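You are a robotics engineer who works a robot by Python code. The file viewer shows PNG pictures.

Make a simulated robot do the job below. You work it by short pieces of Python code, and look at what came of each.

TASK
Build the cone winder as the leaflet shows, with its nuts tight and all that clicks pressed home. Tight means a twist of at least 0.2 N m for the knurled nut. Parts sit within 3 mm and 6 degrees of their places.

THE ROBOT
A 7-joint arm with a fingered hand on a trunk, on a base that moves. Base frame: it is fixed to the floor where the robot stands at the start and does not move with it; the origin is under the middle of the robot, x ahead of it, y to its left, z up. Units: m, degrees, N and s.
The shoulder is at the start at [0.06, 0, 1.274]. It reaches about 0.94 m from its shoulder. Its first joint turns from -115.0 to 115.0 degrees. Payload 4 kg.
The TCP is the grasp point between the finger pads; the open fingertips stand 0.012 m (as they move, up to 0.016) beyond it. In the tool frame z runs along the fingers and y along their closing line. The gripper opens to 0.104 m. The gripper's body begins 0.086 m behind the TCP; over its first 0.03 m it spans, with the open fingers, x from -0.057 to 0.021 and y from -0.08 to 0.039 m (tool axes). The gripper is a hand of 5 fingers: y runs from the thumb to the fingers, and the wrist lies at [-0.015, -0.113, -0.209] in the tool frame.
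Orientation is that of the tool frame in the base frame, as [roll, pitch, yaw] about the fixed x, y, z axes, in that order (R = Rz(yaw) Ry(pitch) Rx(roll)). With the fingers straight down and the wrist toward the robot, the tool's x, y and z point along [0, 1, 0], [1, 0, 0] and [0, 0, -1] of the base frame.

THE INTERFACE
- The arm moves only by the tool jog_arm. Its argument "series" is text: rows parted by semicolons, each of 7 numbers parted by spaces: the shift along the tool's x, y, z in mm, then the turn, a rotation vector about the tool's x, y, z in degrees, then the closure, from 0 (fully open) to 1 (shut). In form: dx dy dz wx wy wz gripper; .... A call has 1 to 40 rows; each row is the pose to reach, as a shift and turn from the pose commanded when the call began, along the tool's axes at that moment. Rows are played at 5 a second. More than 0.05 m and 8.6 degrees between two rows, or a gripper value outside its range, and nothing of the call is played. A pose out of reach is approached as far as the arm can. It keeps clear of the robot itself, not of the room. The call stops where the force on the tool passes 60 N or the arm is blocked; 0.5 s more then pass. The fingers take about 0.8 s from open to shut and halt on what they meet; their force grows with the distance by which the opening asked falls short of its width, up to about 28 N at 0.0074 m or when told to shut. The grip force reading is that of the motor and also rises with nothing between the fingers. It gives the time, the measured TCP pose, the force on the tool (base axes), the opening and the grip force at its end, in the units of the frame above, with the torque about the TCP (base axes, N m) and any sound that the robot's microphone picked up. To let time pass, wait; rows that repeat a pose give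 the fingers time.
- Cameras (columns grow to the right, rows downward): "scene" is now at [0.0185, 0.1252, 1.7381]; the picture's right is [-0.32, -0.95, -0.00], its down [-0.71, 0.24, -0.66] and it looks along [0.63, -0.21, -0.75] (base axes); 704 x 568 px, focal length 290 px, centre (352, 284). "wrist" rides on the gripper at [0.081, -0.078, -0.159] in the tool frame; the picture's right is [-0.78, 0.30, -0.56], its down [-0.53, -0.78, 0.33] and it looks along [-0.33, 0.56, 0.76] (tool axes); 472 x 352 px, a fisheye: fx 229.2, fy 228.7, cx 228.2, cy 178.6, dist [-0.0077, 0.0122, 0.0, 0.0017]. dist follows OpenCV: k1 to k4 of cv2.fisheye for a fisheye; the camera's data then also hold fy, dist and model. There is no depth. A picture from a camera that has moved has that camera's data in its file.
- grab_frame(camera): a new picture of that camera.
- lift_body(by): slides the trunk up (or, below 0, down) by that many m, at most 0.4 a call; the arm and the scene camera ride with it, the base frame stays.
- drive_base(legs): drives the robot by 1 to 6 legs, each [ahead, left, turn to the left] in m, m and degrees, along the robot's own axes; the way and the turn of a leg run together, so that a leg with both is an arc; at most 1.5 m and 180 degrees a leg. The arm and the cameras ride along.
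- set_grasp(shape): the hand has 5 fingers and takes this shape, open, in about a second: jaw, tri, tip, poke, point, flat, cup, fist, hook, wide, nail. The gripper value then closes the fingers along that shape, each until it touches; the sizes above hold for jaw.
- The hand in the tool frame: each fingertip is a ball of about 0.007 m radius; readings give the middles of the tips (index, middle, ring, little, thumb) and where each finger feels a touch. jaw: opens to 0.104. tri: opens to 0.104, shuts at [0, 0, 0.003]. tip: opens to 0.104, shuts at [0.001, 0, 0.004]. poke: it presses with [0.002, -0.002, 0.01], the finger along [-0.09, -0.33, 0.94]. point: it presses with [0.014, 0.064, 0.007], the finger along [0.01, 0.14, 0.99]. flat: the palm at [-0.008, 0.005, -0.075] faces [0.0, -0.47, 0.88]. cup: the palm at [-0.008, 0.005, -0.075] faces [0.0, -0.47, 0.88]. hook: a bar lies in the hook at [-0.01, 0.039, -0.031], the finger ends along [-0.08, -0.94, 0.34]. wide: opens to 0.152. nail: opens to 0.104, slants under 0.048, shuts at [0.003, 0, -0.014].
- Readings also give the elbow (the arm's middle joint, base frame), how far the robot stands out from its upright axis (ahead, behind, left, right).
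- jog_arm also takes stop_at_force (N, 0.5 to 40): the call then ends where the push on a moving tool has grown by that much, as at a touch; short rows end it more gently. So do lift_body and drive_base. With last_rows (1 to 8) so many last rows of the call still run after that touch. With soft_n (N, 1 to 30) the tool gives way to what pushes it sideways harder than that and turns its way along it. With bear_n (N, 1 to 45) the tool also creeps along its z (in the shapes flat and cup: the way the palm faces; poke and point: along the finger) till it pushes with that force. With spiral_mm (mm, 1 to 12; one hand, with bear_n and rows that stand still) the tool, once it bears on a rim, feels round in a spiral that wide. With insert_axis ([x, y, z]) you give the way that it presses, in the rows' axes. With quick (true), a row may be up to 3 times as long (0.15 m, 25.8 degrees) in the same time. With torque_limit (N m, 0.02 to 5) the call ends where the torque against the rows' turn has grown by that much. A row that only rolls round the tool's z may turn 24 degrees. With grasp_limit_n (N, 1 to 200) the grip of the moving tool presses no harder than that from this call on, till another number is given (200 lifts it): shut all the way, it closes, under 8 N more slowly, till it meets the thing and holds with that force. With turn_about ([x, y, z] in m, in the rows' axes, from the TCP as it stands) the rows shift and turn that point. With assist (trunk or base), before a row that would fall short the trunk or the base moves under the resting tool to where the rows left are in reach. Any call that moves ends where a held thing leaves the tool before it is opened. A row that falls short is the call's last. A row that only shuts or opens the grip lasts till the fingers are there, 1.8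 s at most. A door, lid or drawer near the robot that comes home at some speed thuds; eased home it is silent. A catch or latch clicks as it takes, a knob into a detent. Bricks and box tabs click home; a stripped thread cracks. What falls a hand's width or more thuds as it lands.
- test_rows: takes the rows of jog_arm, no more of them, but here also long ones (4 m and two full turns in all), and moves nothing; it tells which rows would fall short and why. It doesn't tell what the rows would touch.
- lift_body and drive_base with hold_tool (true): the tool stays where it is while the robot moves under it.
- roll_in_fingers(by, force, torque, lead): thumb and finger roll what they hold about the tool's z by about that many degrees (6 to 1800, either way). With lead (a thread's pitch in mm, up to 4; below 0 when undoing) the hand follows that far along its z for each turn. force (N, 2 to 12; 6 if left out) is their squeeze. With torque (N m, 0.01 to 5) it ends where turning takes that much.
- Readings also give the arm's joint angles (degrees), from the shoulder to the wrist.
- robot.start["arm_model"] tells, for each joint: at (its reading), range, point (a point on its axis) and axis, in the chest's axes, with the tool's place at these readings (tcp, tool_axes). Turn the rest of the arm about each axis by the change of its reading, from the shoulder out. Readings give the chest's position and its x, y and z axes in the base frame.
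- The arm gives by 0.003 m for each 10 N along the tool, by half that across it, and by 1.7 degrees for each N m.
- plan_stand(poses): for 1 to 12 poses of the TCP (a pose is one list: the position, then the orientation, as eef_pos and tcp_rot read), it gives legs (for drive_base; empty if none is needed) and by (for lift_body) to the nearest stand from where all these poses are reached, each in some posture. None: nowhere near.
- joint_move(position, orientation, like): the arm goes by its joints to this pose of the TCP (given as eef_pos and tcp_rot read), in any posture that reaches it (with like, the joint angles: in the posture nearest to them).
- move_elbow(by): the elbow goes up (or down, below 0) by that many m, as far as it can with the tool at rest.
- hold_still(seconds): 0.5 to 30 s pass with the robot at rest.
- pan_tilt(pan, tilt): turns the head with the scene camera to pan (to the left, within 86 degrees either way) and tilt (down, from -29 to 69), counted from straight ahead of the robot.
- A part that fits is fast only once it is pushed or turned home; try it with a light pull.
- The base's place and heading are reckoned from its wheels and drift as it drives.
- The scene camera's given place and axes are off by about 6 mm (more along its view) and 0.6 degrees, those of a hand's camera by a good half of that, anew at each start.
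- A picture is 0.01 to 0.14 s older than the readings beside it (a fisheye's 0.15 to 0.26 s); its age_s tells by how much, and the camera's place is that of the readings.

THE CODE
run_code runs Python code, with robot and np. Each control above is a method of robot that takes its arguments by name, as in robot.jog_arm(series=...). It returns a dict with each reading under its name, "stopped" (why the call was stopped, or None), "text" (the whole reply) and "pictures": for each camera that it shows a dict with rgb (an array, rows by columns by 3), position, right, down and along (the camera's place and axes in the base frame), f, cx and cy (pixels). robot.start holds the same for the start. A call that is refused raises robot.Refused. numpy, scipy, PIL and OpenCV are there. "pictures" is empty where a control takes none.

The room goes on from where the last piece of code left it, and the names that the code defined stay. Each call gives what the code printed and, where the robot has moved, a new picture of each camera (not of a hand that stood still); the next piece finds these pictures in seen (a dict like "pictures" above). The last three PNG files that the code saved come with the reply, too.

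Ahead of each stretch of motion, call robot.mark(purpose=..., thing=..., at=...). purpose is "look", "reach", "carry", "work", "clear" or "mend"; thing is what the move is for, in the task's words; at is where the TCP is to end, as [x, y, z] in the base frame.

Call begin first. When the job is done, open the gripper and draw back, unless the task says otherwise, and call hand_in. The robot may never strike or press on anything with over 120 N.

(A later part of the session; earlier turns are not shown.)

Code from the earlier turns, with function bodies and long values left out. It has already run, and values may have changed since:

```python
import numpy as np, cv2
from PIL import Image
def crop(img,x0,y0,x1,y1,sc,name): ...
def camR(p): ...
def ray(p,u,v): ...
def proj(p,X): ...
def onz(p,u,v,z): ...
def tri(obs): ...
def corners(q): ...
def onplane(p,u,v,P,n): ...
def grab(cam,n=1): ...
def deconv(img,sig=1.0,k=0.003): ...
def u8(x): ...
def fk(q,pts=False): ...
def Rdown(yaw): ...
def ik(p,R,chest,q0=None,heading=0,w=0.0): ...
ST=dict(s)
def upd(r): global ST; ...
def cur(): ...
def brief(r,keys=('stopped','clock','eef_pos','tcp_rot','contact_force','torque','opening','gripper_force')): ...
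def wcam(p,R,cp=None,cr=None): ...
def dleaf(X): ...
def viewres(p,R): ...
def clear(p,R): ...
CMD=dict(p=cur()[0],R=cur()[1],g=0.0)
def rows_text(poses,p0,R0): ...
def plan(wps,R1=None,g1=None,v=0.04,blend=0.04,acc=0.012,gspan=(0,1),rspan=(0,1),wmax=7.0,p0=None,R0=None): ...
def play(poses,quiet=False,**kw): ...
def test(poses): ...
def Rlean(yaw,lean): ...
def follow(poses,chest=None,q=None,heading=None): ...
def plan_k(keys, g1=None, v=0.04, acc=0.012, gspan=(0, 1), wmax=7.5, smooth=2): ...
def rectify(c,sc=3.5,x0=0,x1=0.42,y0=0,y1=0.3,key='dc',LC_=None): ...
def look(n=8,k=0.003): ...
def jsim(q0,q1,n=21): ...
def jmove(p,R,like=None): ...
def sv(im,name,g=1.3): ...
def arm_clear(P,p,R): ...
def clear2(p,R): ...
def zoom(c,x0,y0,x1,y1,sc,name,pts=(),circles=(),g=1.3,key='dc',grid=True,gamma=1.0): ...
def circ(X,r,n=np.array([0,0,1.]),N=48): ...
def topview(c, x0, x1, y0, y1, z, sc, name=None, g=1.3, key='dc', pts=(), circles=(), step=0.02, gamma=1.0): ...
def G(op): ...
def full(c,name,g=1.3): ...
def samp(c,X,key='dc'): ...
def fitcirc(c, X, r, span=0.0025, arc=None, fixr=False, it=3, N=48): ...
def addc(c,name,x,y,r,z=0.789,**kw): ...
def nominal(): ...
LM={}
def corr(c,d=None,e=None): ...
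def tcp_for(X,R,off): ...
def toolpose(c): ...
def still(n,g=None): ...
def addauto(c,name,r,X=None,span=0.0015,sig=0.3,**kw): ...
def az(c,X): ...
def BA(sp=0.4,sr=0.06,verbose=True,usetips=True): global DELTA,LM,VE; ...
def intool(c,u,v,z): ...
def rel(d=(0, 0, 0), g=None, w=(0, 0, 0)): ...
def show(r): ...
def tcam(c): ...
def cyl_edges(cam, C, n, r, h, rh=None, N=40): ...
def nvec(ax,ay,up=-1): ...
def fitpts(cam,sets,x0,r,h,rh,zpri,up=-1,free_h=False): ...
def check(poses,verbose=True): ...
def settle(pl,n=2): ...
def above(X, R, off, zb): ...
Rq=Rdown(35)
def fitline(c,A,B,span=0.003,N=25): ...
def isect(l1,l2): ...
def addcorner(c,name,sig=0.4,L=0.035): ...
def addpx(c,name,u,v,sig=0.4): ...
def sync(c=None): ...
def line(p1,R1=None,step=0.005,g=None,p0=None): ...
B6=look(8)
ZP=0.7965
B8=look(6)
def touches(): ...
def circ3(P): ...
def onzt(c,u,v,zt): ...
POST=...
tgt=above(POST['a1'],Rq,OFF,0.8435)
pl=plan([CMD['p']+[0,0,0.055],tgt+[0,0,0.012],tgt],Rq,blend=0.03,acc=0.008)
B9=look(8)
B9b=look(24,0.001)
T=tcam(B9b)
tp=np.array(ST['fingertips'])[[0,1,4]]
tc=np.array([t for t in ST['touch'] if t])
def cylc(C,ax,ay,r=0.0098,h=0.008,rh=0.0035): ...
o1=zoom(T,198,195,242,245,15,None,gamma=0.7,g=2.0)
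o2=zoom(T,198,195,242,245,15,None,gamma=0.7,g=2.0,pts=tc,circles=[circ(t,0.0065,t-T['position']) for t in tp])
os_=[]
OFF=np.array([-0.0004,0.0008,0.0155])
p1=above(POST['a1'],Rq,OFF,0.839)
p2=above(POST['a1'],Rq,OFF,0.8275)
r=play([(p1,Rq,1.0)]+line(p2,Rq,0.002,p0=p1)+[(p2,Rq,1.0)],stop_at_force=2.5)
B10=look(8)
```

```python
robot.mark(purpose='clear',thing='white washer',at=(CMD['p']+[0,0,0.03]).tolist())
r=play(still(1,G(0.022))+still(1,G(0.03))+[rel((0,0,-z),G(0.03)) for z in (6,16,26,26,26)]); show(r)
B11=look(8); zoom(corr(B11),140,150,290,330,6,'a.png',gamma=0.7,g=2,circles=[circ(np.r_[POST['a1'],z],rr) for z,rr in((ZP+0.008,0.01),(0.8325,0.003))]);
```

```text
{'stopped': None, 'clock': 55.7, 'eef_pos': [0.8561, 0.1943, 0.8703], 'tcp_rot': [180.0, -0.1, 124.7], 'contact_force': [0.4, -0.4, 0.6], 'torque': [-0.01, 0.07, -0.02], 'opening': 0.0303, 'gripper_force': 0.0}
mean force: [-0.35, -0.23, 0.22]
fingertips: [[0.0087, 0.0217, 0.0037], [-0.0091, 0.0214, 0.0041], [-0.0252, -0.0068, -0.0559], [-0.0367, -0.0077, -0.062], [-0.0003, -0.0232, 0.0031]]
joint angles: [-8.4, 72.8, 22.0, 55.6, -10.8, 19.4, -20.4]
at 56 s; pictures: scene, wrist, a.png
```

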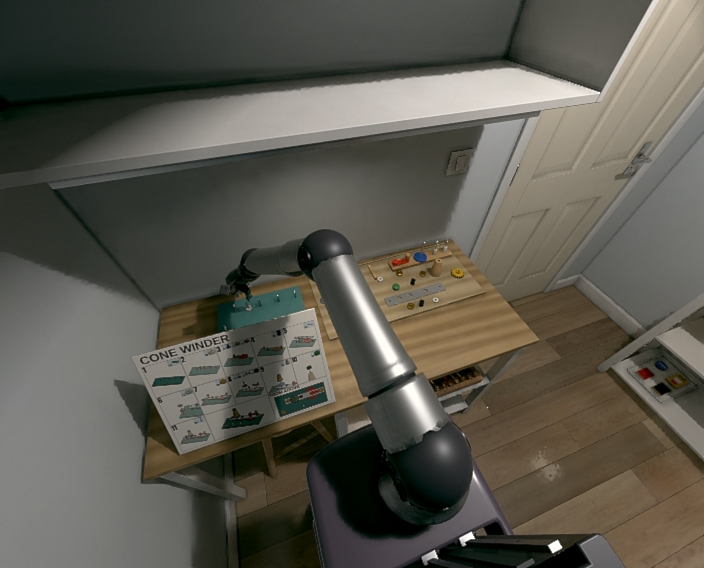

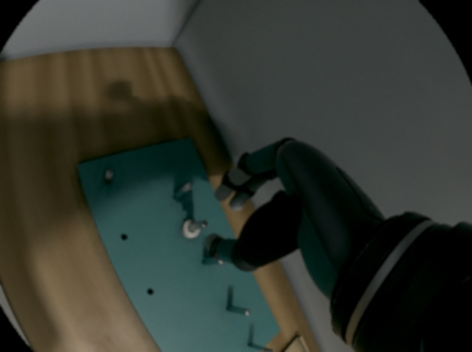

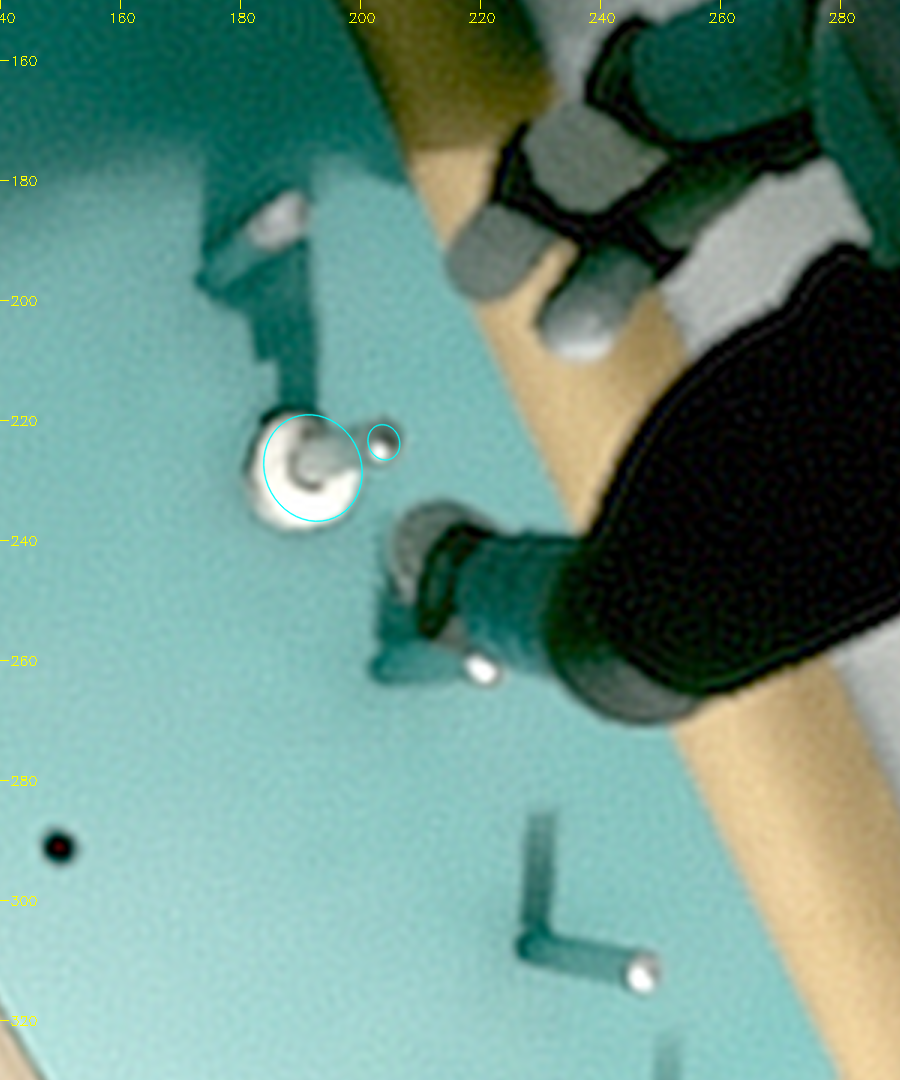

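```python
ZS=0.7875
def transit(tgt,R,g=None,zs=0.875,n_settle=2,via=(),gspan=(0,0.7),rspan=(0.03,0.95),acc=0.012,v=0.045,blend=0.05,lift=None,minclear=0.012,**kw):
    p=CMD['p']; w=[]
    if p[2]<zs-0.004: w.append([p[0],p[1],zs] if lift is None else lift)
    w+=list(via)
    if tgt[2]<zs-0.004: w.append([tgt[0],tgt[1],zs])
    w.append(tgt)
    pl=plan(w,R,g,v=v,blend=blend,acc=acc,gspan=gspan,rspan=rspan); d,e=check(pl)
    assert d>minclear and e<0.002,(d,e)
    r=play(settle(pl,n_settle) if n_settle else pl,**kw); print(r['joint angles']); return r
def shape(n): upd(robot.set_grasp(shape=n)); CMD['g']=0.0
sync(B11); Rp=Rdown(-80); Xw=np.array([0.6363,-0.4484,ZS+0.008]); NO=np.array([0.003,-0.0015,-0.0074])
robot.mark(purpose='reach',thing='white washer',at=above(Xw,Rp,NO,ZS).tolist())
shape('nail')
r=transit(above(Xw,Rp,NO,ZS+0.03),Rp,G(0.028),zs=0.87,via=[[0.80,-0.05,0.875]]); print(r['fingertips'])
C1=look(8); cc=corr(C1)
X,rr,e=fitcirc(cc,Xw,0.0035,span=0.002); print(X,rr,e); a=az(cc,Xw); X2,rr2,e=fitcirc(cc,Xw,0.010,arc=(a+70,a+290),span=0.002); print(X2,rr2,e)
zoom(cc,120,140,290,330,6,'a.png',circles=[circ(X,rr),circ(X2,rr2)],gamma=0.8); topview(cc,0.59,0.70,-0.50,-0.36,ZS,7,'b.png',step=0.01);
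```

```text
rows 21 leaflet clear 0.064 ik err 0.0000 q [  6.  76. -41.  80.  32.  12.  35.]
{'stopped': None, 'clock': 61.8, 'eef_pos': [0.6328, -0.4512, 0.8096], 'tcp_rot': [-179.9, 0.1, 10.1], 'contact_force': [0.7, 0.0, -0.1], 'torque': [0.0, -0.03, 0.01], 'opening': 0.0285, 'gripper_force': 0.1}
[6.3, 76.1, -40.6, 79.5, 31.6, 11.8, 34.8]
[[0.0018, 0.0209, -0.0145], [-0.0089, -0.0032, -0.0471], [-0.0252, -0.0068, -0.0559], [-0.0363, -0.0077, -0.062], [0.0024, -0.0221, -0.015]]
[ 0.6367 -0.4484  0.7955] 0.0038947262072559323 0.14066382714569775
[ 0.6364 -0.4478  0.7955] 0.010374190572665053 0.20403526041767034
at 62 s; pictures: scene, wrist, a.png, b.png
```

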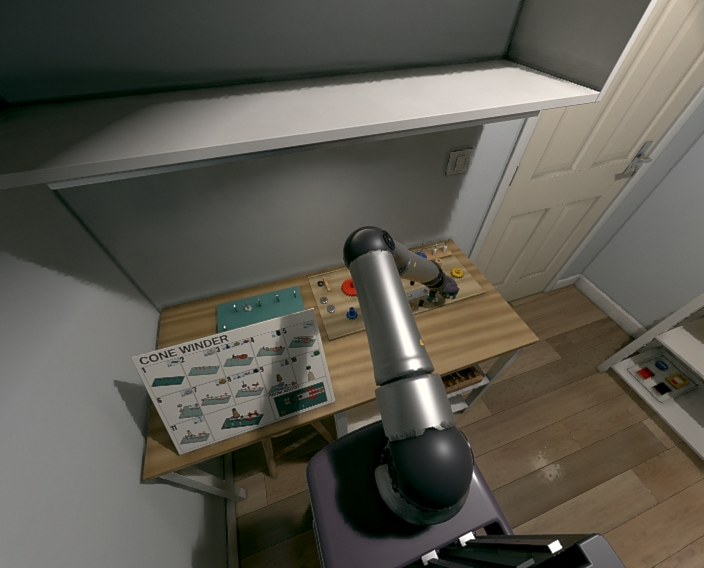

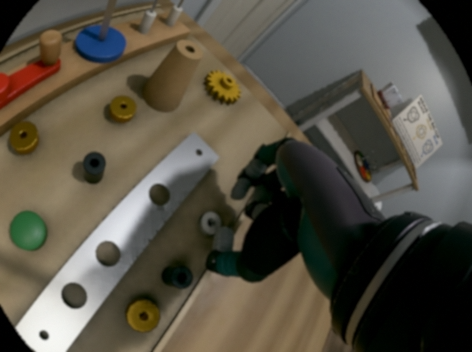

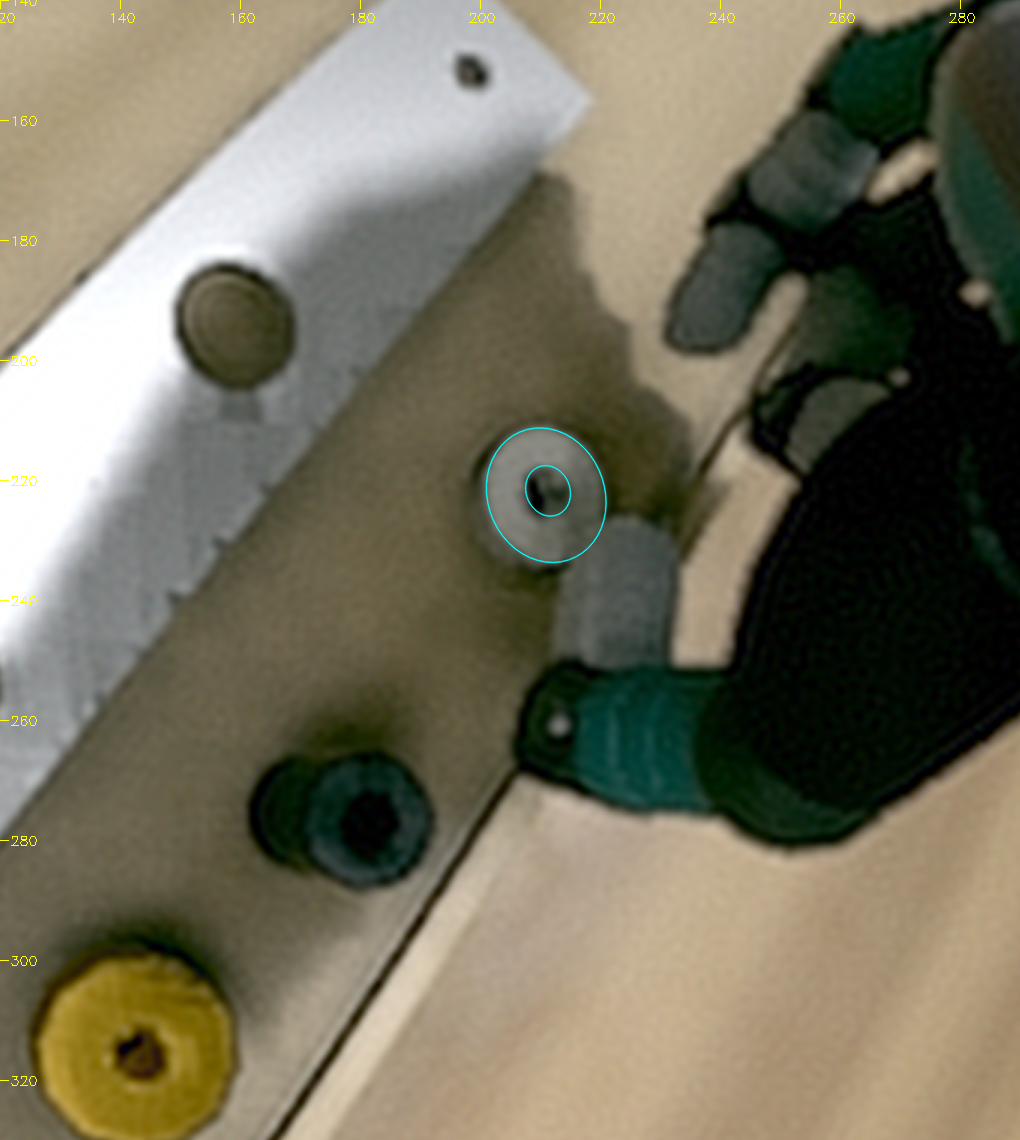

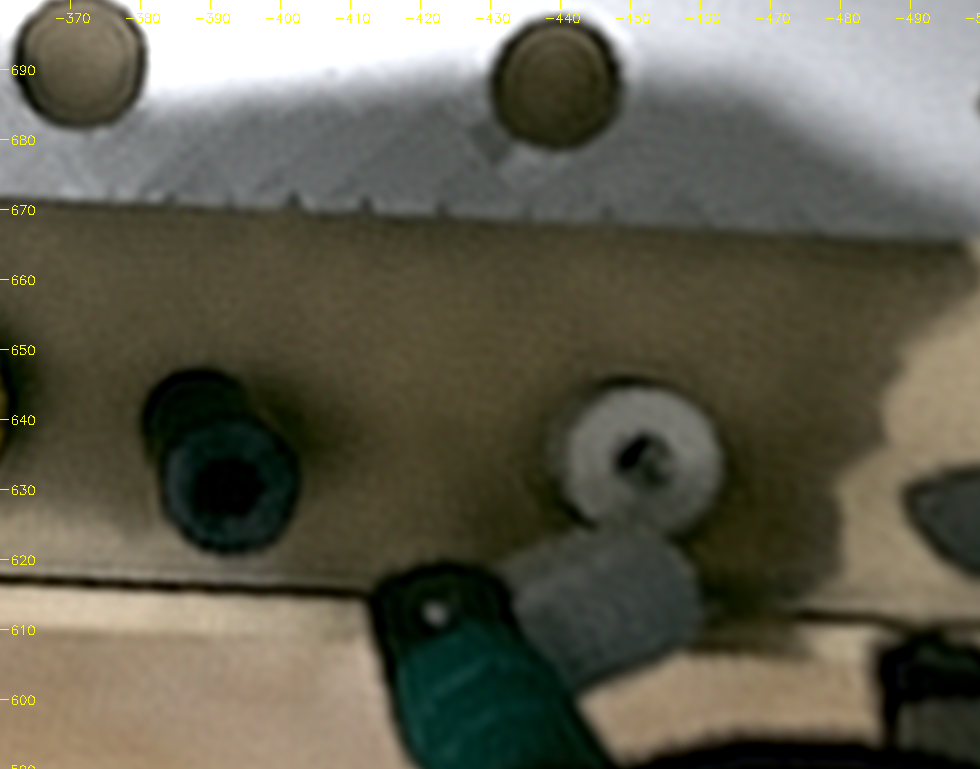

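```python
def pick_nail(X,R,zs=ZS,off=NO,lim=5,lift=(6,14,22),gap=0.0008):
    tgt=above(X,R,off,zs+gap)
    r=play(plan([tgt+[0,0,0.012],tgt],R,acc=0.006,blend=0.01),quiet=True); print(r['eef_pos'],r['contact_force'],r.get('touch'),r['stopped'])
    if r['stopped']: return r
    r=play(still(2)+still(4,1.0),bear_n=2.5,grasp_limit_n=lim); show(r); CMD['R']=R
    if lift: r=play(settle([rel((0,0,-k)) for k in lift],2)); show(r)
    return r
sync(C1); Xw=np.array([0.6365,-0.4482,ZS+0.008])
r=pick_nail(Xw,Rp)
C2=look(10); T=tcam(C2); zoom(T,195,185,255,255,12,'a.png',gamma=0.8,g=1.8,circles=cylc([3,-2,-15.4],0,0,r=0.010));
```

```text
[0.6339, -0.4491, 0.7826] [1.1, 0.4, -0.3] None None
{'stopped': None, 'clock': 65.4, 'eef_pos': [0.6346, -0.4491, 0.7808], 'tcp_rot': [-179.9, -0.5, 10.0], 'contact_force': [-0.5, 0.7, 4.5], 'torque': [-0.06, -0.04, 0.02], 'opening': 0.0141, 'gripper_force': 5.1}
mean force: [-0.02, -0.47, 2.04]
fingertips: [[0.0031, 0.0136, -0.0147], [-0.0084, -0.0027, -0.0552], [-0.0251, -0.0068, -0.0624], [-0.036, -0.0072, -0.0672], [0.0024, -0.0156, -0.0148]]
touch: [[0.0031, 0.0118, -0.0101], -, -, -, [0.0035, -0.01, -0.0148]]
joint angles: [6.9, 79.7, -39.4, 77.6, 32.5, 9.9, 36.0]
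{'stopped': None, 'clock': 66.5, 'eef_pos': [0.6357, -0.4477, 0.8017], 'tcp_rot': [-179.6, -0.5, 10.1], 'contact_force': [-0.2, 0.5, 1.0], 'torque': [0.01, 0.01, -0.01], 'opening': 0.0146, 'gripper_force': 5.3}
mean force: [-0.08, 0.26, 0.56]
fingertips: [[0.0031, 0.0136, -0.0147], [-0.009, -0.0016, -0.0568], [-0.0248, -0.0053, -0.0647], [-0.036, -0.0063, -0.0688], [0.0024, -0.0156, -0.0148]]
touch: [[0.0021, 0.0085, -0.0125], -, -, -, [0.0039, -0.0098, -0.0151]]
joint angles: [6.4, 76.9, -39.8, 79.2, 31.9, 11.0, 35.3]
at 67 s; pictures: scene, wrist, a.png
```

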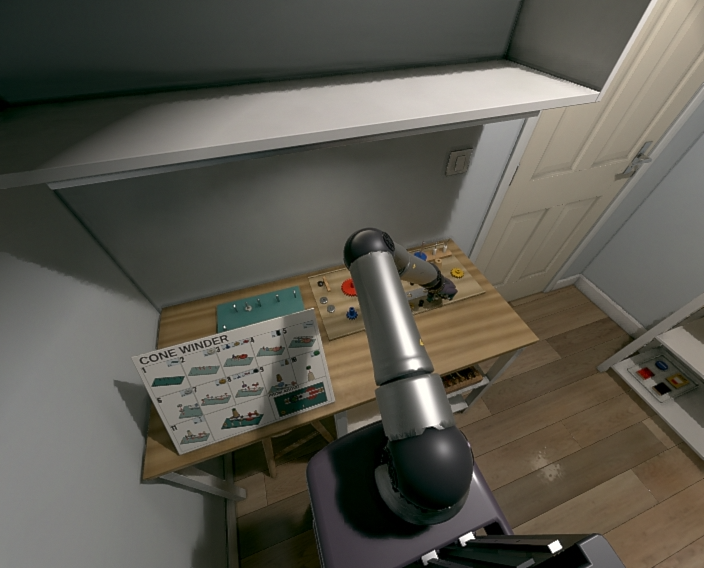

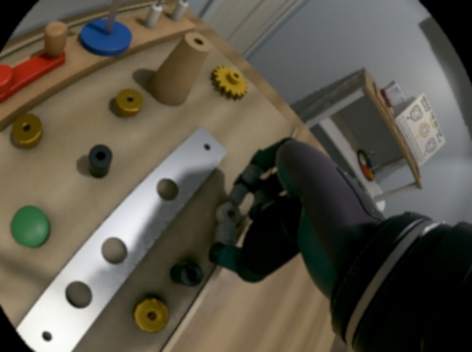

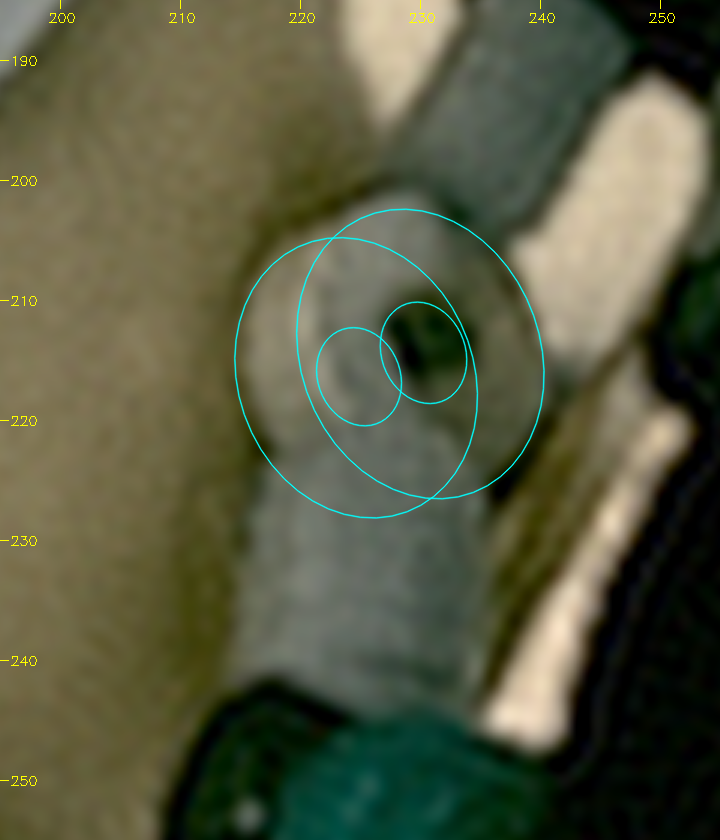

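```python
sync(C2); OFF=np.array([0.003,-0.0006,-0.0074])
robot.mark(purpose='carry',thing='white washer',at=above(POST['a2'],Rq,OFF,ZP).tolist())
r=transit(above(POST['a2'],Rq,OFF,0.847),Rq,zs=0.865,via=[[0.81,-0.03,0.868]]); show(r)
def postcheck(c,names=('h1','h2')):
    cc=corr(c); ds=[]
    for n in names:
        X,rr,e=fitcirc(cc,LM[n],0.003,span=0.002); ds.append(X-LM[n]); print(n,((X-LM[n])*1e3).round(1),round(rr*1e3,1),end=' | ')
    print(); return np.mean(ds,0)
def inhand(c,X,r,**kw):
    Y,rr,e=fitcirc(tcam(c),np.array(X)*1e-3,r*1e-3,**kw); print('in hand',(Y*1e3).round(1),round(rr*1e3,1),round(e,2)); return Y
def postcircles(): return [circ(np.r_[POST[n],z],0.003) for n,z in (('a1',.8325),('a2',.8325),('a3',.8325),('s1',.837),('s2',.837),('s3',.8225))]
C3=look(10); d=postcheck(C3); Y=inhand(C3,[3,-0.6,-15.4],3.5,span=0.0015)
p,R=toolpose(C3); print('post in tool',R.T@(np.r_[POST['a2'],0.8355]+d-p))
zoom(corr(C3),170,160,290,300,8,'a.png',gamma=0.7,g=1.8,circles=postcircles()+[p+v@R.T for v in cylc(Y*1e3,0,0,r=0.01)]);
```

```text
rows 21 leaflet clear 0.070 ik err 0.0000 q [ -2.  77.  27.  57. -16.  17. -23.]
{'stopped': None, 'clock': 71.8, 'eef_pos': [0.8549, 0.1516, 0.8375], 'tcp_rot': [179.9, 0.2, 125.1], 'contact_force': [-0.4, 0.3, 0.6], 'torque': [0.0, -0.01, -0.03], 'opening': 0.0147, 'gripper_force': 4.7}
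[-1.9, 76.1, 26.7, 57.4, -16.1, 17.0, -23.1]
mean force: [0.25, -0.13, -0.06]
fingertips: [[0.0031, 0.0136, -0.0147], [-0.009, -0.0016, -0.0568], [-0.0248, -0.0053, -0.0647], [-0.036, -0.0063, -0.0688], [0.0024, -0.0156, -0.0148]]
touch: [[0.0025, 0.009, -0.0137], -, -, -, [0.0031, -0.0108, -0.0154]]
joint angles: [-1.9, 76.1, 26.7, 57.4, -16.1, 17.0, -23.1]
h1 [1.  0.1 0. ] 3.0 | h2 [1.5 0.2 0. ] 2.9 | 
in hand [  2.7  -0.9 -15.4] 4.5 0.16
post in tool [0.0036 0.002  0.0028]
at 72 s; pictures: scene, wrist, a.png
```

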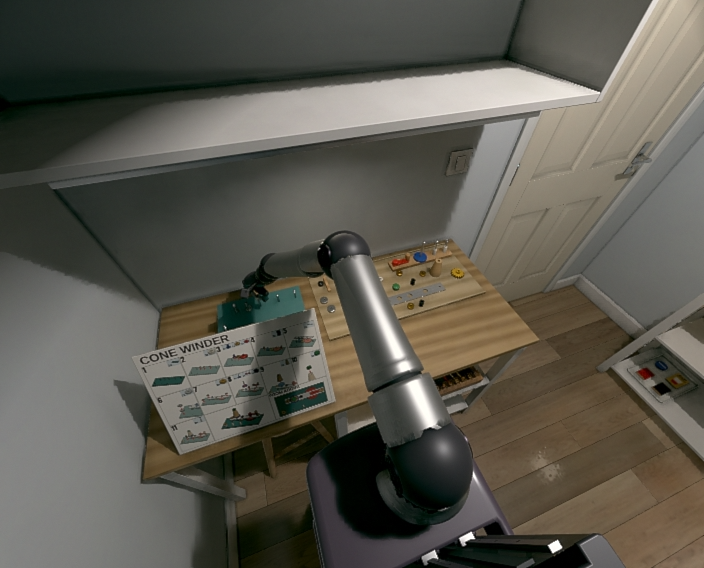

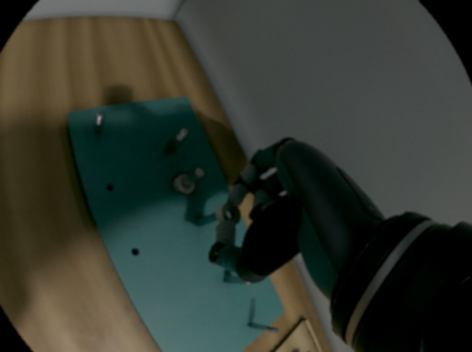

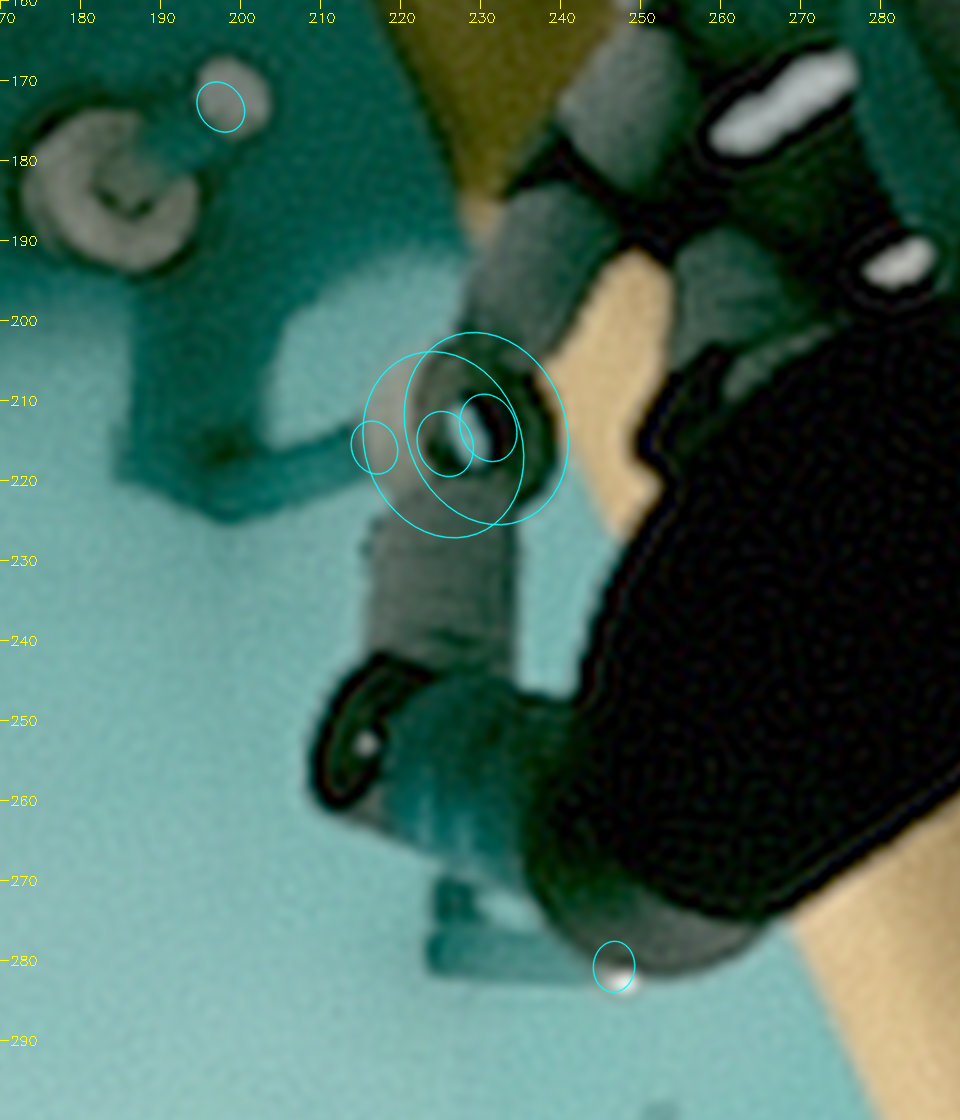

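```python
def insert(X,R,OFF,zapex,zend,f=3,step=0.005,slow=0.003,**kw):
    p1=above(X,R,OFF,zapex+0.004); p2=above(X,R,OFF,zapex-0.006); p3=above(X,R,OFF,zend)
    pl=line(p1,R,0.005)+[(p1,R,CMD['g'])]+line(p2,R,slow,p0=p1)+(line(p3,R,step,p0=p2) if zend<zapex-0.0065 else [])
    r=play(pl,stop_at_force=f,**kw); p,Rm=cur(); print('bottom z %.4f'%(p+Rm@OFF)[2]); show(r); return r
sync(C3); CMD['p']=CMD['p']-d; OFF=np.array([0.0028,-0.0008,-0.0074])
r=insert(POST['a2'],Rq,OFF,0.8355,ZP+0.001)
C4=look(6); zoom(corr(C4),170,160,290,300,6,'a.png',gamma=0.7,g=1.8,circles=postcircles());
```

```text
{'stopped': "stopped in row 9: the force on the tool changed by as much as was asked; the commanded pose now lies on the row's line, as far along as the tool got", 'clock': 74.0, 'eef_pos': [0.8579, 0.1528, 0.8248], 'tcp_rot': [179.9, 0.2, 125.1], 'contact_force': [0.0, -0.2, 1.6], 'torque': [0.01, 0.01, -0.01], 'opening': 0.0145, 'gripper_force': 5.1}
bottom z 0.8322
fingertips: [[0.0031, 0.0136, -0.0147], [-0.009, -0.0016, -0.0568], [-0.0248, -0.0053, -0.0647], [-0.036, -0.0063, -0.0688], [0.0018, -0.0145, -0.0149]]
touch: [[0.0018, 0.0085, -0.0137], -, -, -, [0.0035, -0.0096, -0.0147]]
joint angles: [-2.5, 78.0, 26.7, 55.5, -16.2, 16.8, -23.4]
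stopped in row 9: the force on the tool changed by as much as was asked; the commanded pose now lies on the row's line, as far along as the tool got
at 74 s; pictures: scene, wrist, a.png
```

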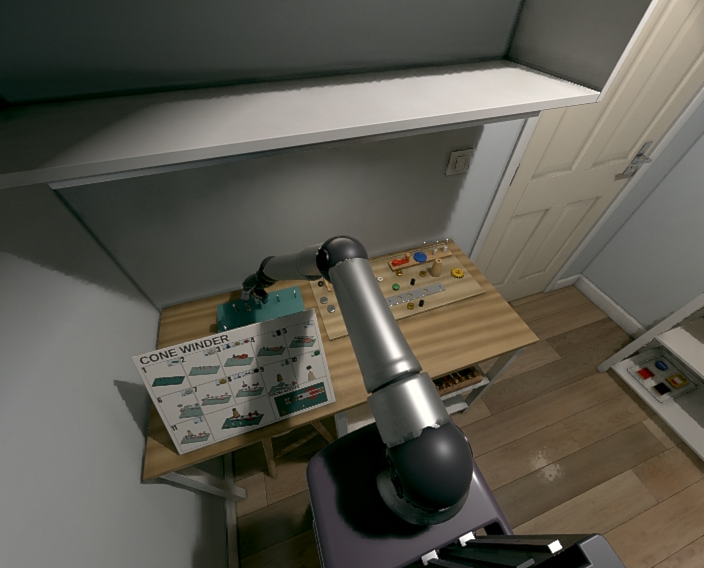

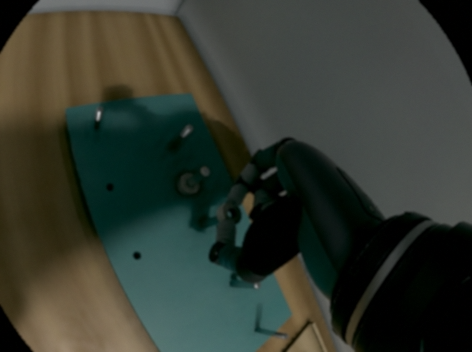

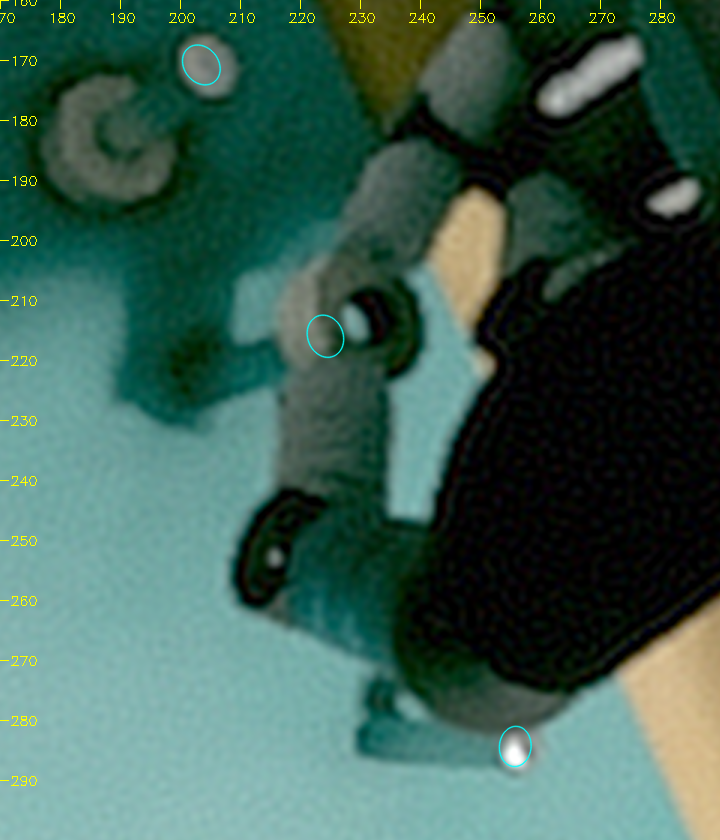

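```python
C4=look(20,0.001); d=postcheck(C4); p,R=toolpose(C4); print('post in tool',R.T@(np.r_[POST['a2'],0.8355]+d-p)); Y=inhand(C4,[3,-0.6,-15.4],4,span=0.0015)
cc=corr(C4)
o1=zoom(cc,195,190,250,240,13,None,gamma=0.7,g=2.2); o2=zoom(cc,195,190,250,240,13,None,gamma=0.7,g=2.2,circles=[circ(np.r_[POST['a2'],z]+d,0.003) for z in (ZP,0.815,0.8325)]+[p+v@R.T for v in cylc(Y*1e3,0,0,r=0.01)])
Image.fromarray(np.hstack([o1,o2])).save('a.png')
# the axle tips, from the side view taken earlier
zoom(corr(B6),225,55,280,130,12,'b.png',gamma=0.9,g=1.2,key='dc',circles=[circ(np.r_[POST[n],z],0.003) for n in('a1','a2') for z in (0.8295,0.8325,0.8355)]);
```

```text
h1 [ 0.9 -0.7  0. ] 2.9 | h2 [ 1.  -0.4  0. ] 2.9 | 
post in tool [ 0.0029 -0.0017 -0.0107]
in hand [  3.6  -1.4 -15.4] 2.7 0.06
at 74 s; pictures: a.png, b.png
```

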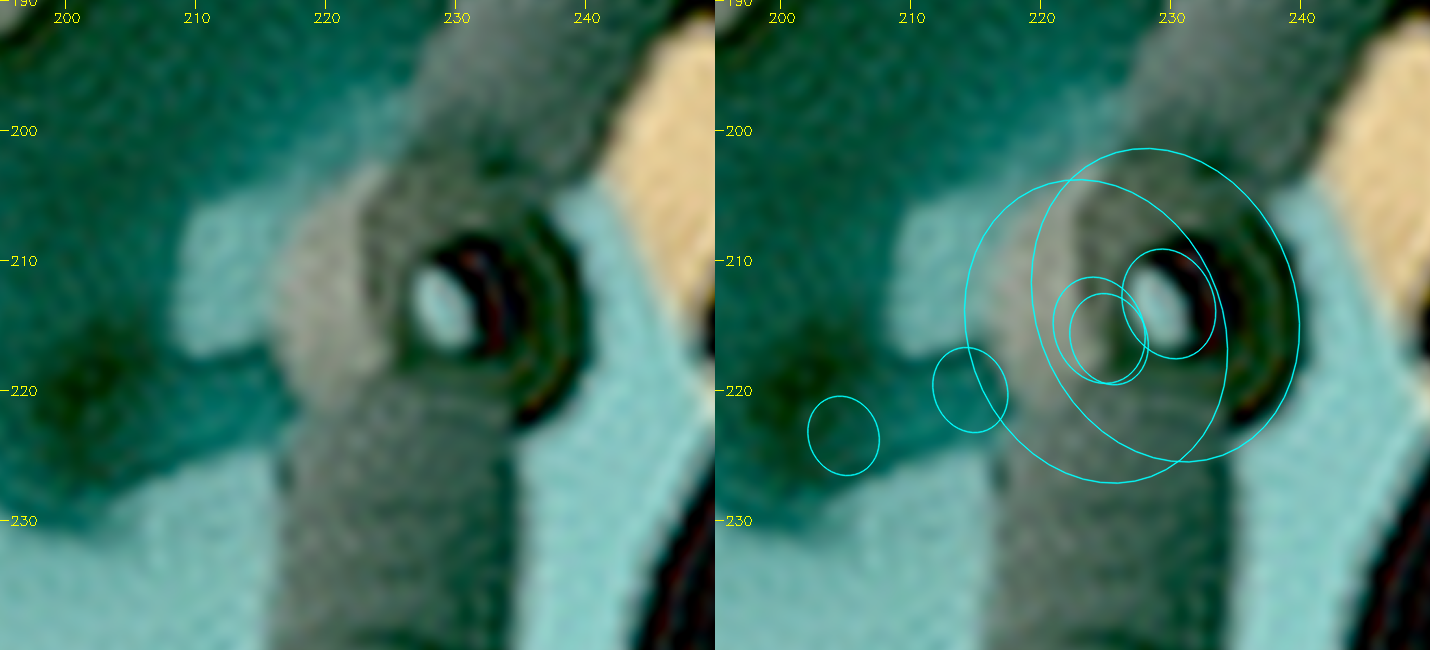

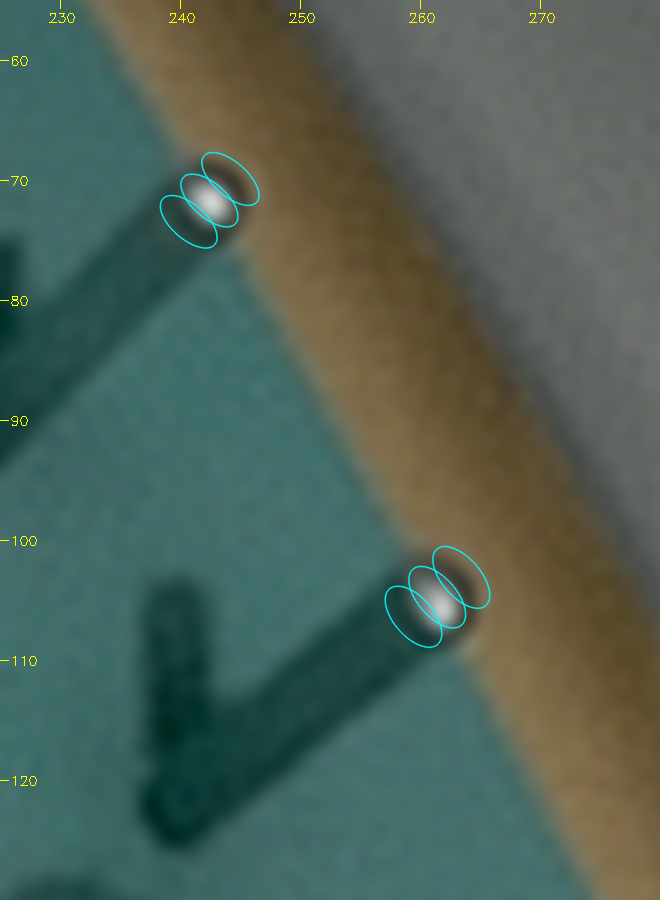

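```python
r=play(still(8),bear_n=3.5,soft_n=1); show(r); p,Rm=cur(); print('bottom z %.4f'%(p+Rm@OFF)[2])
C5=look(6); zoom(corr(C5),170,160,290,300,6,'a.png',gamma=0.7,g=1.8,circles=postcircles());
```

```text
{'stopped': None, 'clock': 75.7, 'eef_pos': [0.8571, 0.1529, 0.8212], 'tcp_rot': [-179.6, -0.2, 125.1], 'contact_force': [-0.5, -0.9, -0.1], 'torque': [0.02, -0.03, 0.05], 'opening': 0.0144, 'gripper_force': 5.0}
mean force: [-1.13, -0.53, 2.17]
fingertips: [[0.0031, 0.0136, -0.0147], [-0.009, -0.0016, -0.0568], [-0.0248, -0.0053, -0.0647], [-0.036, -0.0063, -0.0688], [0.0018, -0.0145, -0.0149]]
touch: [[0.0025, 0.0086, -0.013], -, -, -, [0.0035, -0.0097, -0.015]]
joint angles: [-2.2, 78.5, 27.1, 55.0, -16.1, 17.4, -23.8]
bottom z 0.8286
at 76 s; pictures: scene, wrist, a.png
```

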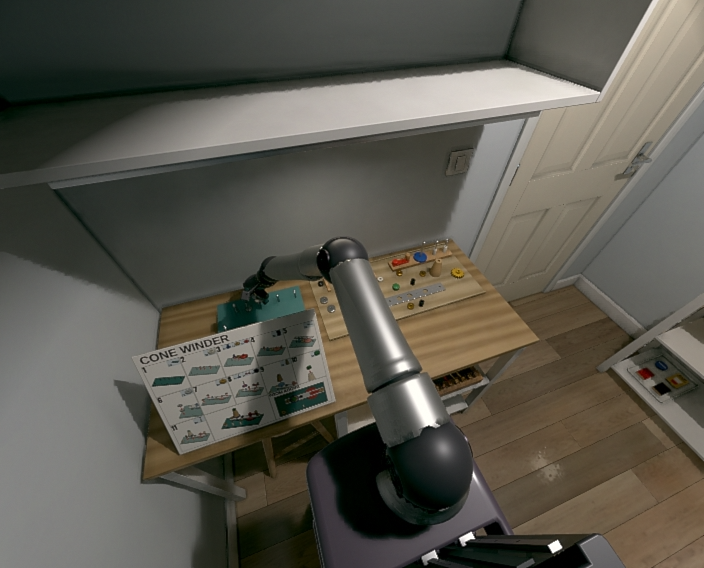

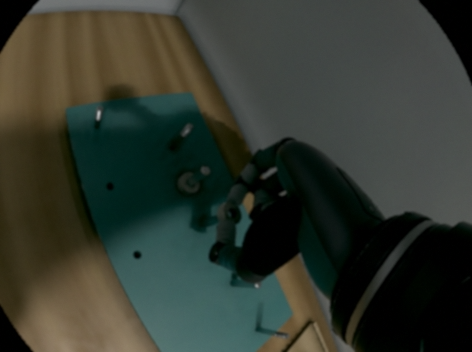

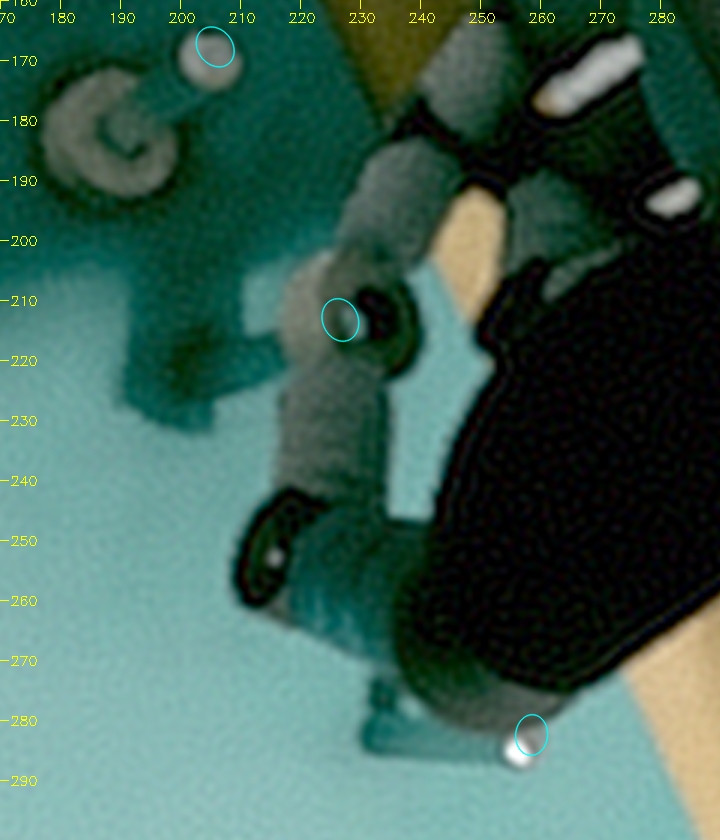

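```python
p3=CMD['p'].copy(); p3[2]=ZP+0.001-0.0074
r=play(line(p3,step=0.005),stop_at_force=4); show(r); p,Rm=cur(); print('bottom z %.4f'%(p+Rm@OFF)[2])
C5=look(6); zoom(corr(C5),170,160,290,300,6,'a.png',gamma=0.7,g=1.8,circles=postcircles());
```

```text
{'stopped': None, 'clock': 77.7, 'eef_pos': [0.8569, 0.1534, 0.7924], 'tcp_rot': [-179.8, -0.2, 125.0], 'contact_force': [-3.8, -1.3, 1.1], 'torque': [0.03, -0.04, 0.0], 'opening': 0.0144, 'gripper_force': 5.0}
fingertips: [[0.0037, 0.0138, -0.0142], [-0.009, -0.0016, -0.0568], [-0.0248, -0.0053, -0.0647], [-0.036, -0.0063, -0.0688], [0.0027, -0.0167, -0.0153]]
touch: [[0.0022, 0.0083, -0.0125], -, -, -, [0.0031, -0.0097, -0.0147]]
joint angles: [-2.6, 82.7, 27.3, 52.1, -16.4, 16.1, -25.0]
bottom z 0.7998
at 78 s; pictures: scene, wrist, a.png
```

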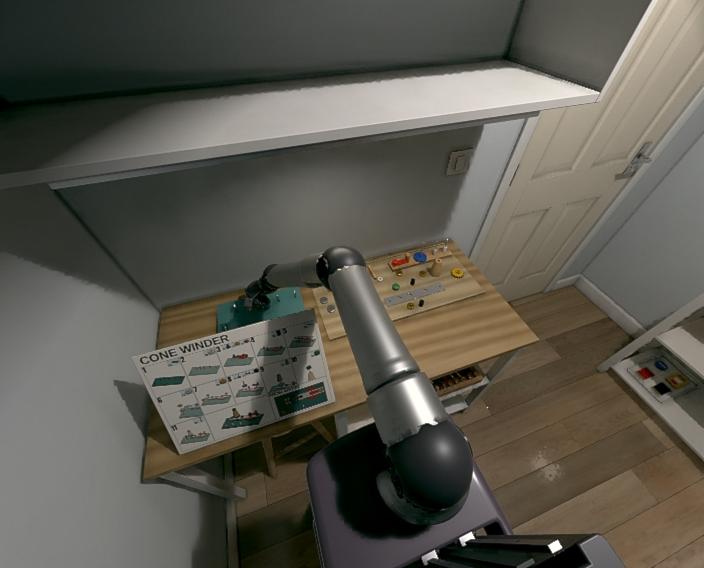

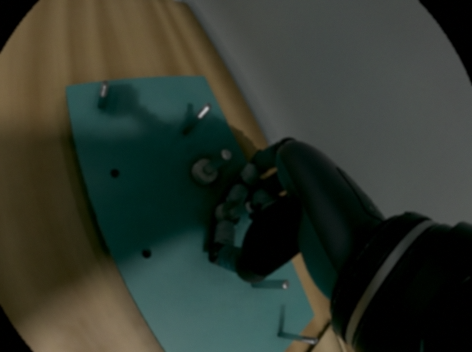

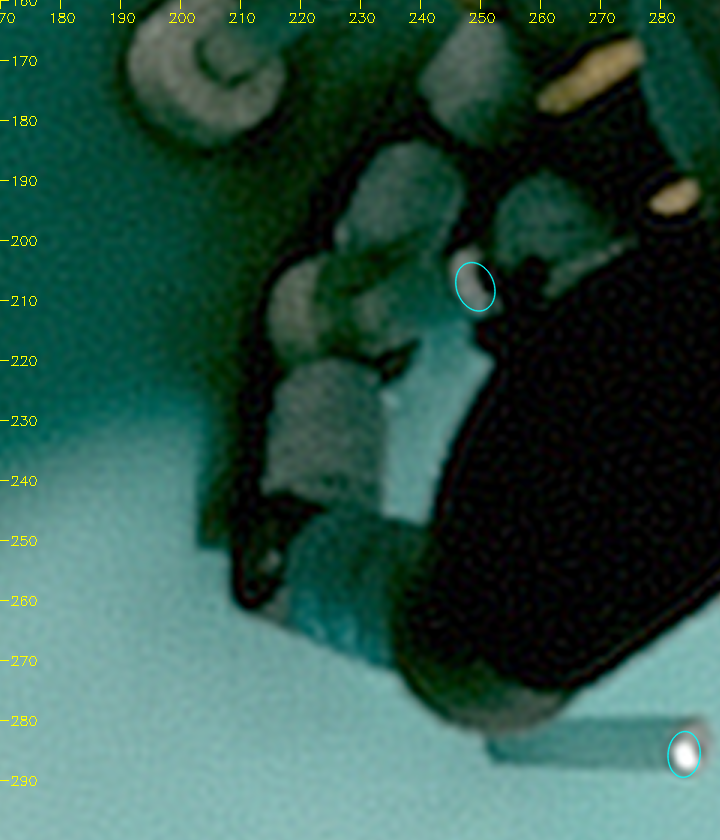

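```python
robot.mark(purpose='clear',thing='white washer',at=(CMD['p']+[0,0,0.06]).tolist())
r=play([rel((0,-0.5,0.5),G(0.022)),rel((0,-0.5,0.5),G(0.027))],quiet=True)
Rp=Rdown(-55); Xw=np.array([0.8085,-0.3055,ZS+0.008])
robot.mark(purpose='reach',thing='white washer',at=above(Xw,Rp,NO,ZS).tolist())
r=transit(above(Xw,Rp,NO,ZS+0.03),Rp,G(0.028),zs=0.862,blend=0.025,rspan=(0.15,0.92))
C6=look(8); cc=corr(C6)
X,rr,e=fitcirc(cc,Xw,0.0035,span=0.002); print(X,rr,e); a=az(cc,Xw); X2,rr2,e=fitcirc(cc,Xw,0.010,arc=(a+70,a+290),span=0.002); print(X2,rr2,e)
zoom(cc,120,140,290,330,6,'a.png',circles=[circ(X,rr),circ(X2,rr2)],gamma=0.8); full(C6,'b.png')
```

```text
rows 20 leaflet clear 0.045 ik err 0.0001 q [ -3.  80. -35.  63.  18.  17.  39.]
{'stopped': None, 'clock': 84.2, 'eef_pos': [0.8049, -0.3073, 0.8104], 'tcp_rot': [-179.8, -0.3, 34.9], 'contact_force': [0.0, 0.4, 0.2], 'torque': [0.03, -0.01, -0.02], 'opening': 0.0282, 'gripper_force': 0.0}
[-3.3, 78.7, -35.0, 63.5, 18.7, 16.5, 38.0]
[ 0.8065 -0.3047  0.7955] 0.0036953436391446316 0.1423769182280452
[ 0.8068 -0.3051  0.7955] 0.009965119994145904 0.08791626895924962
at 84 s; pictures: scene, wrist, a.png, b.png
```

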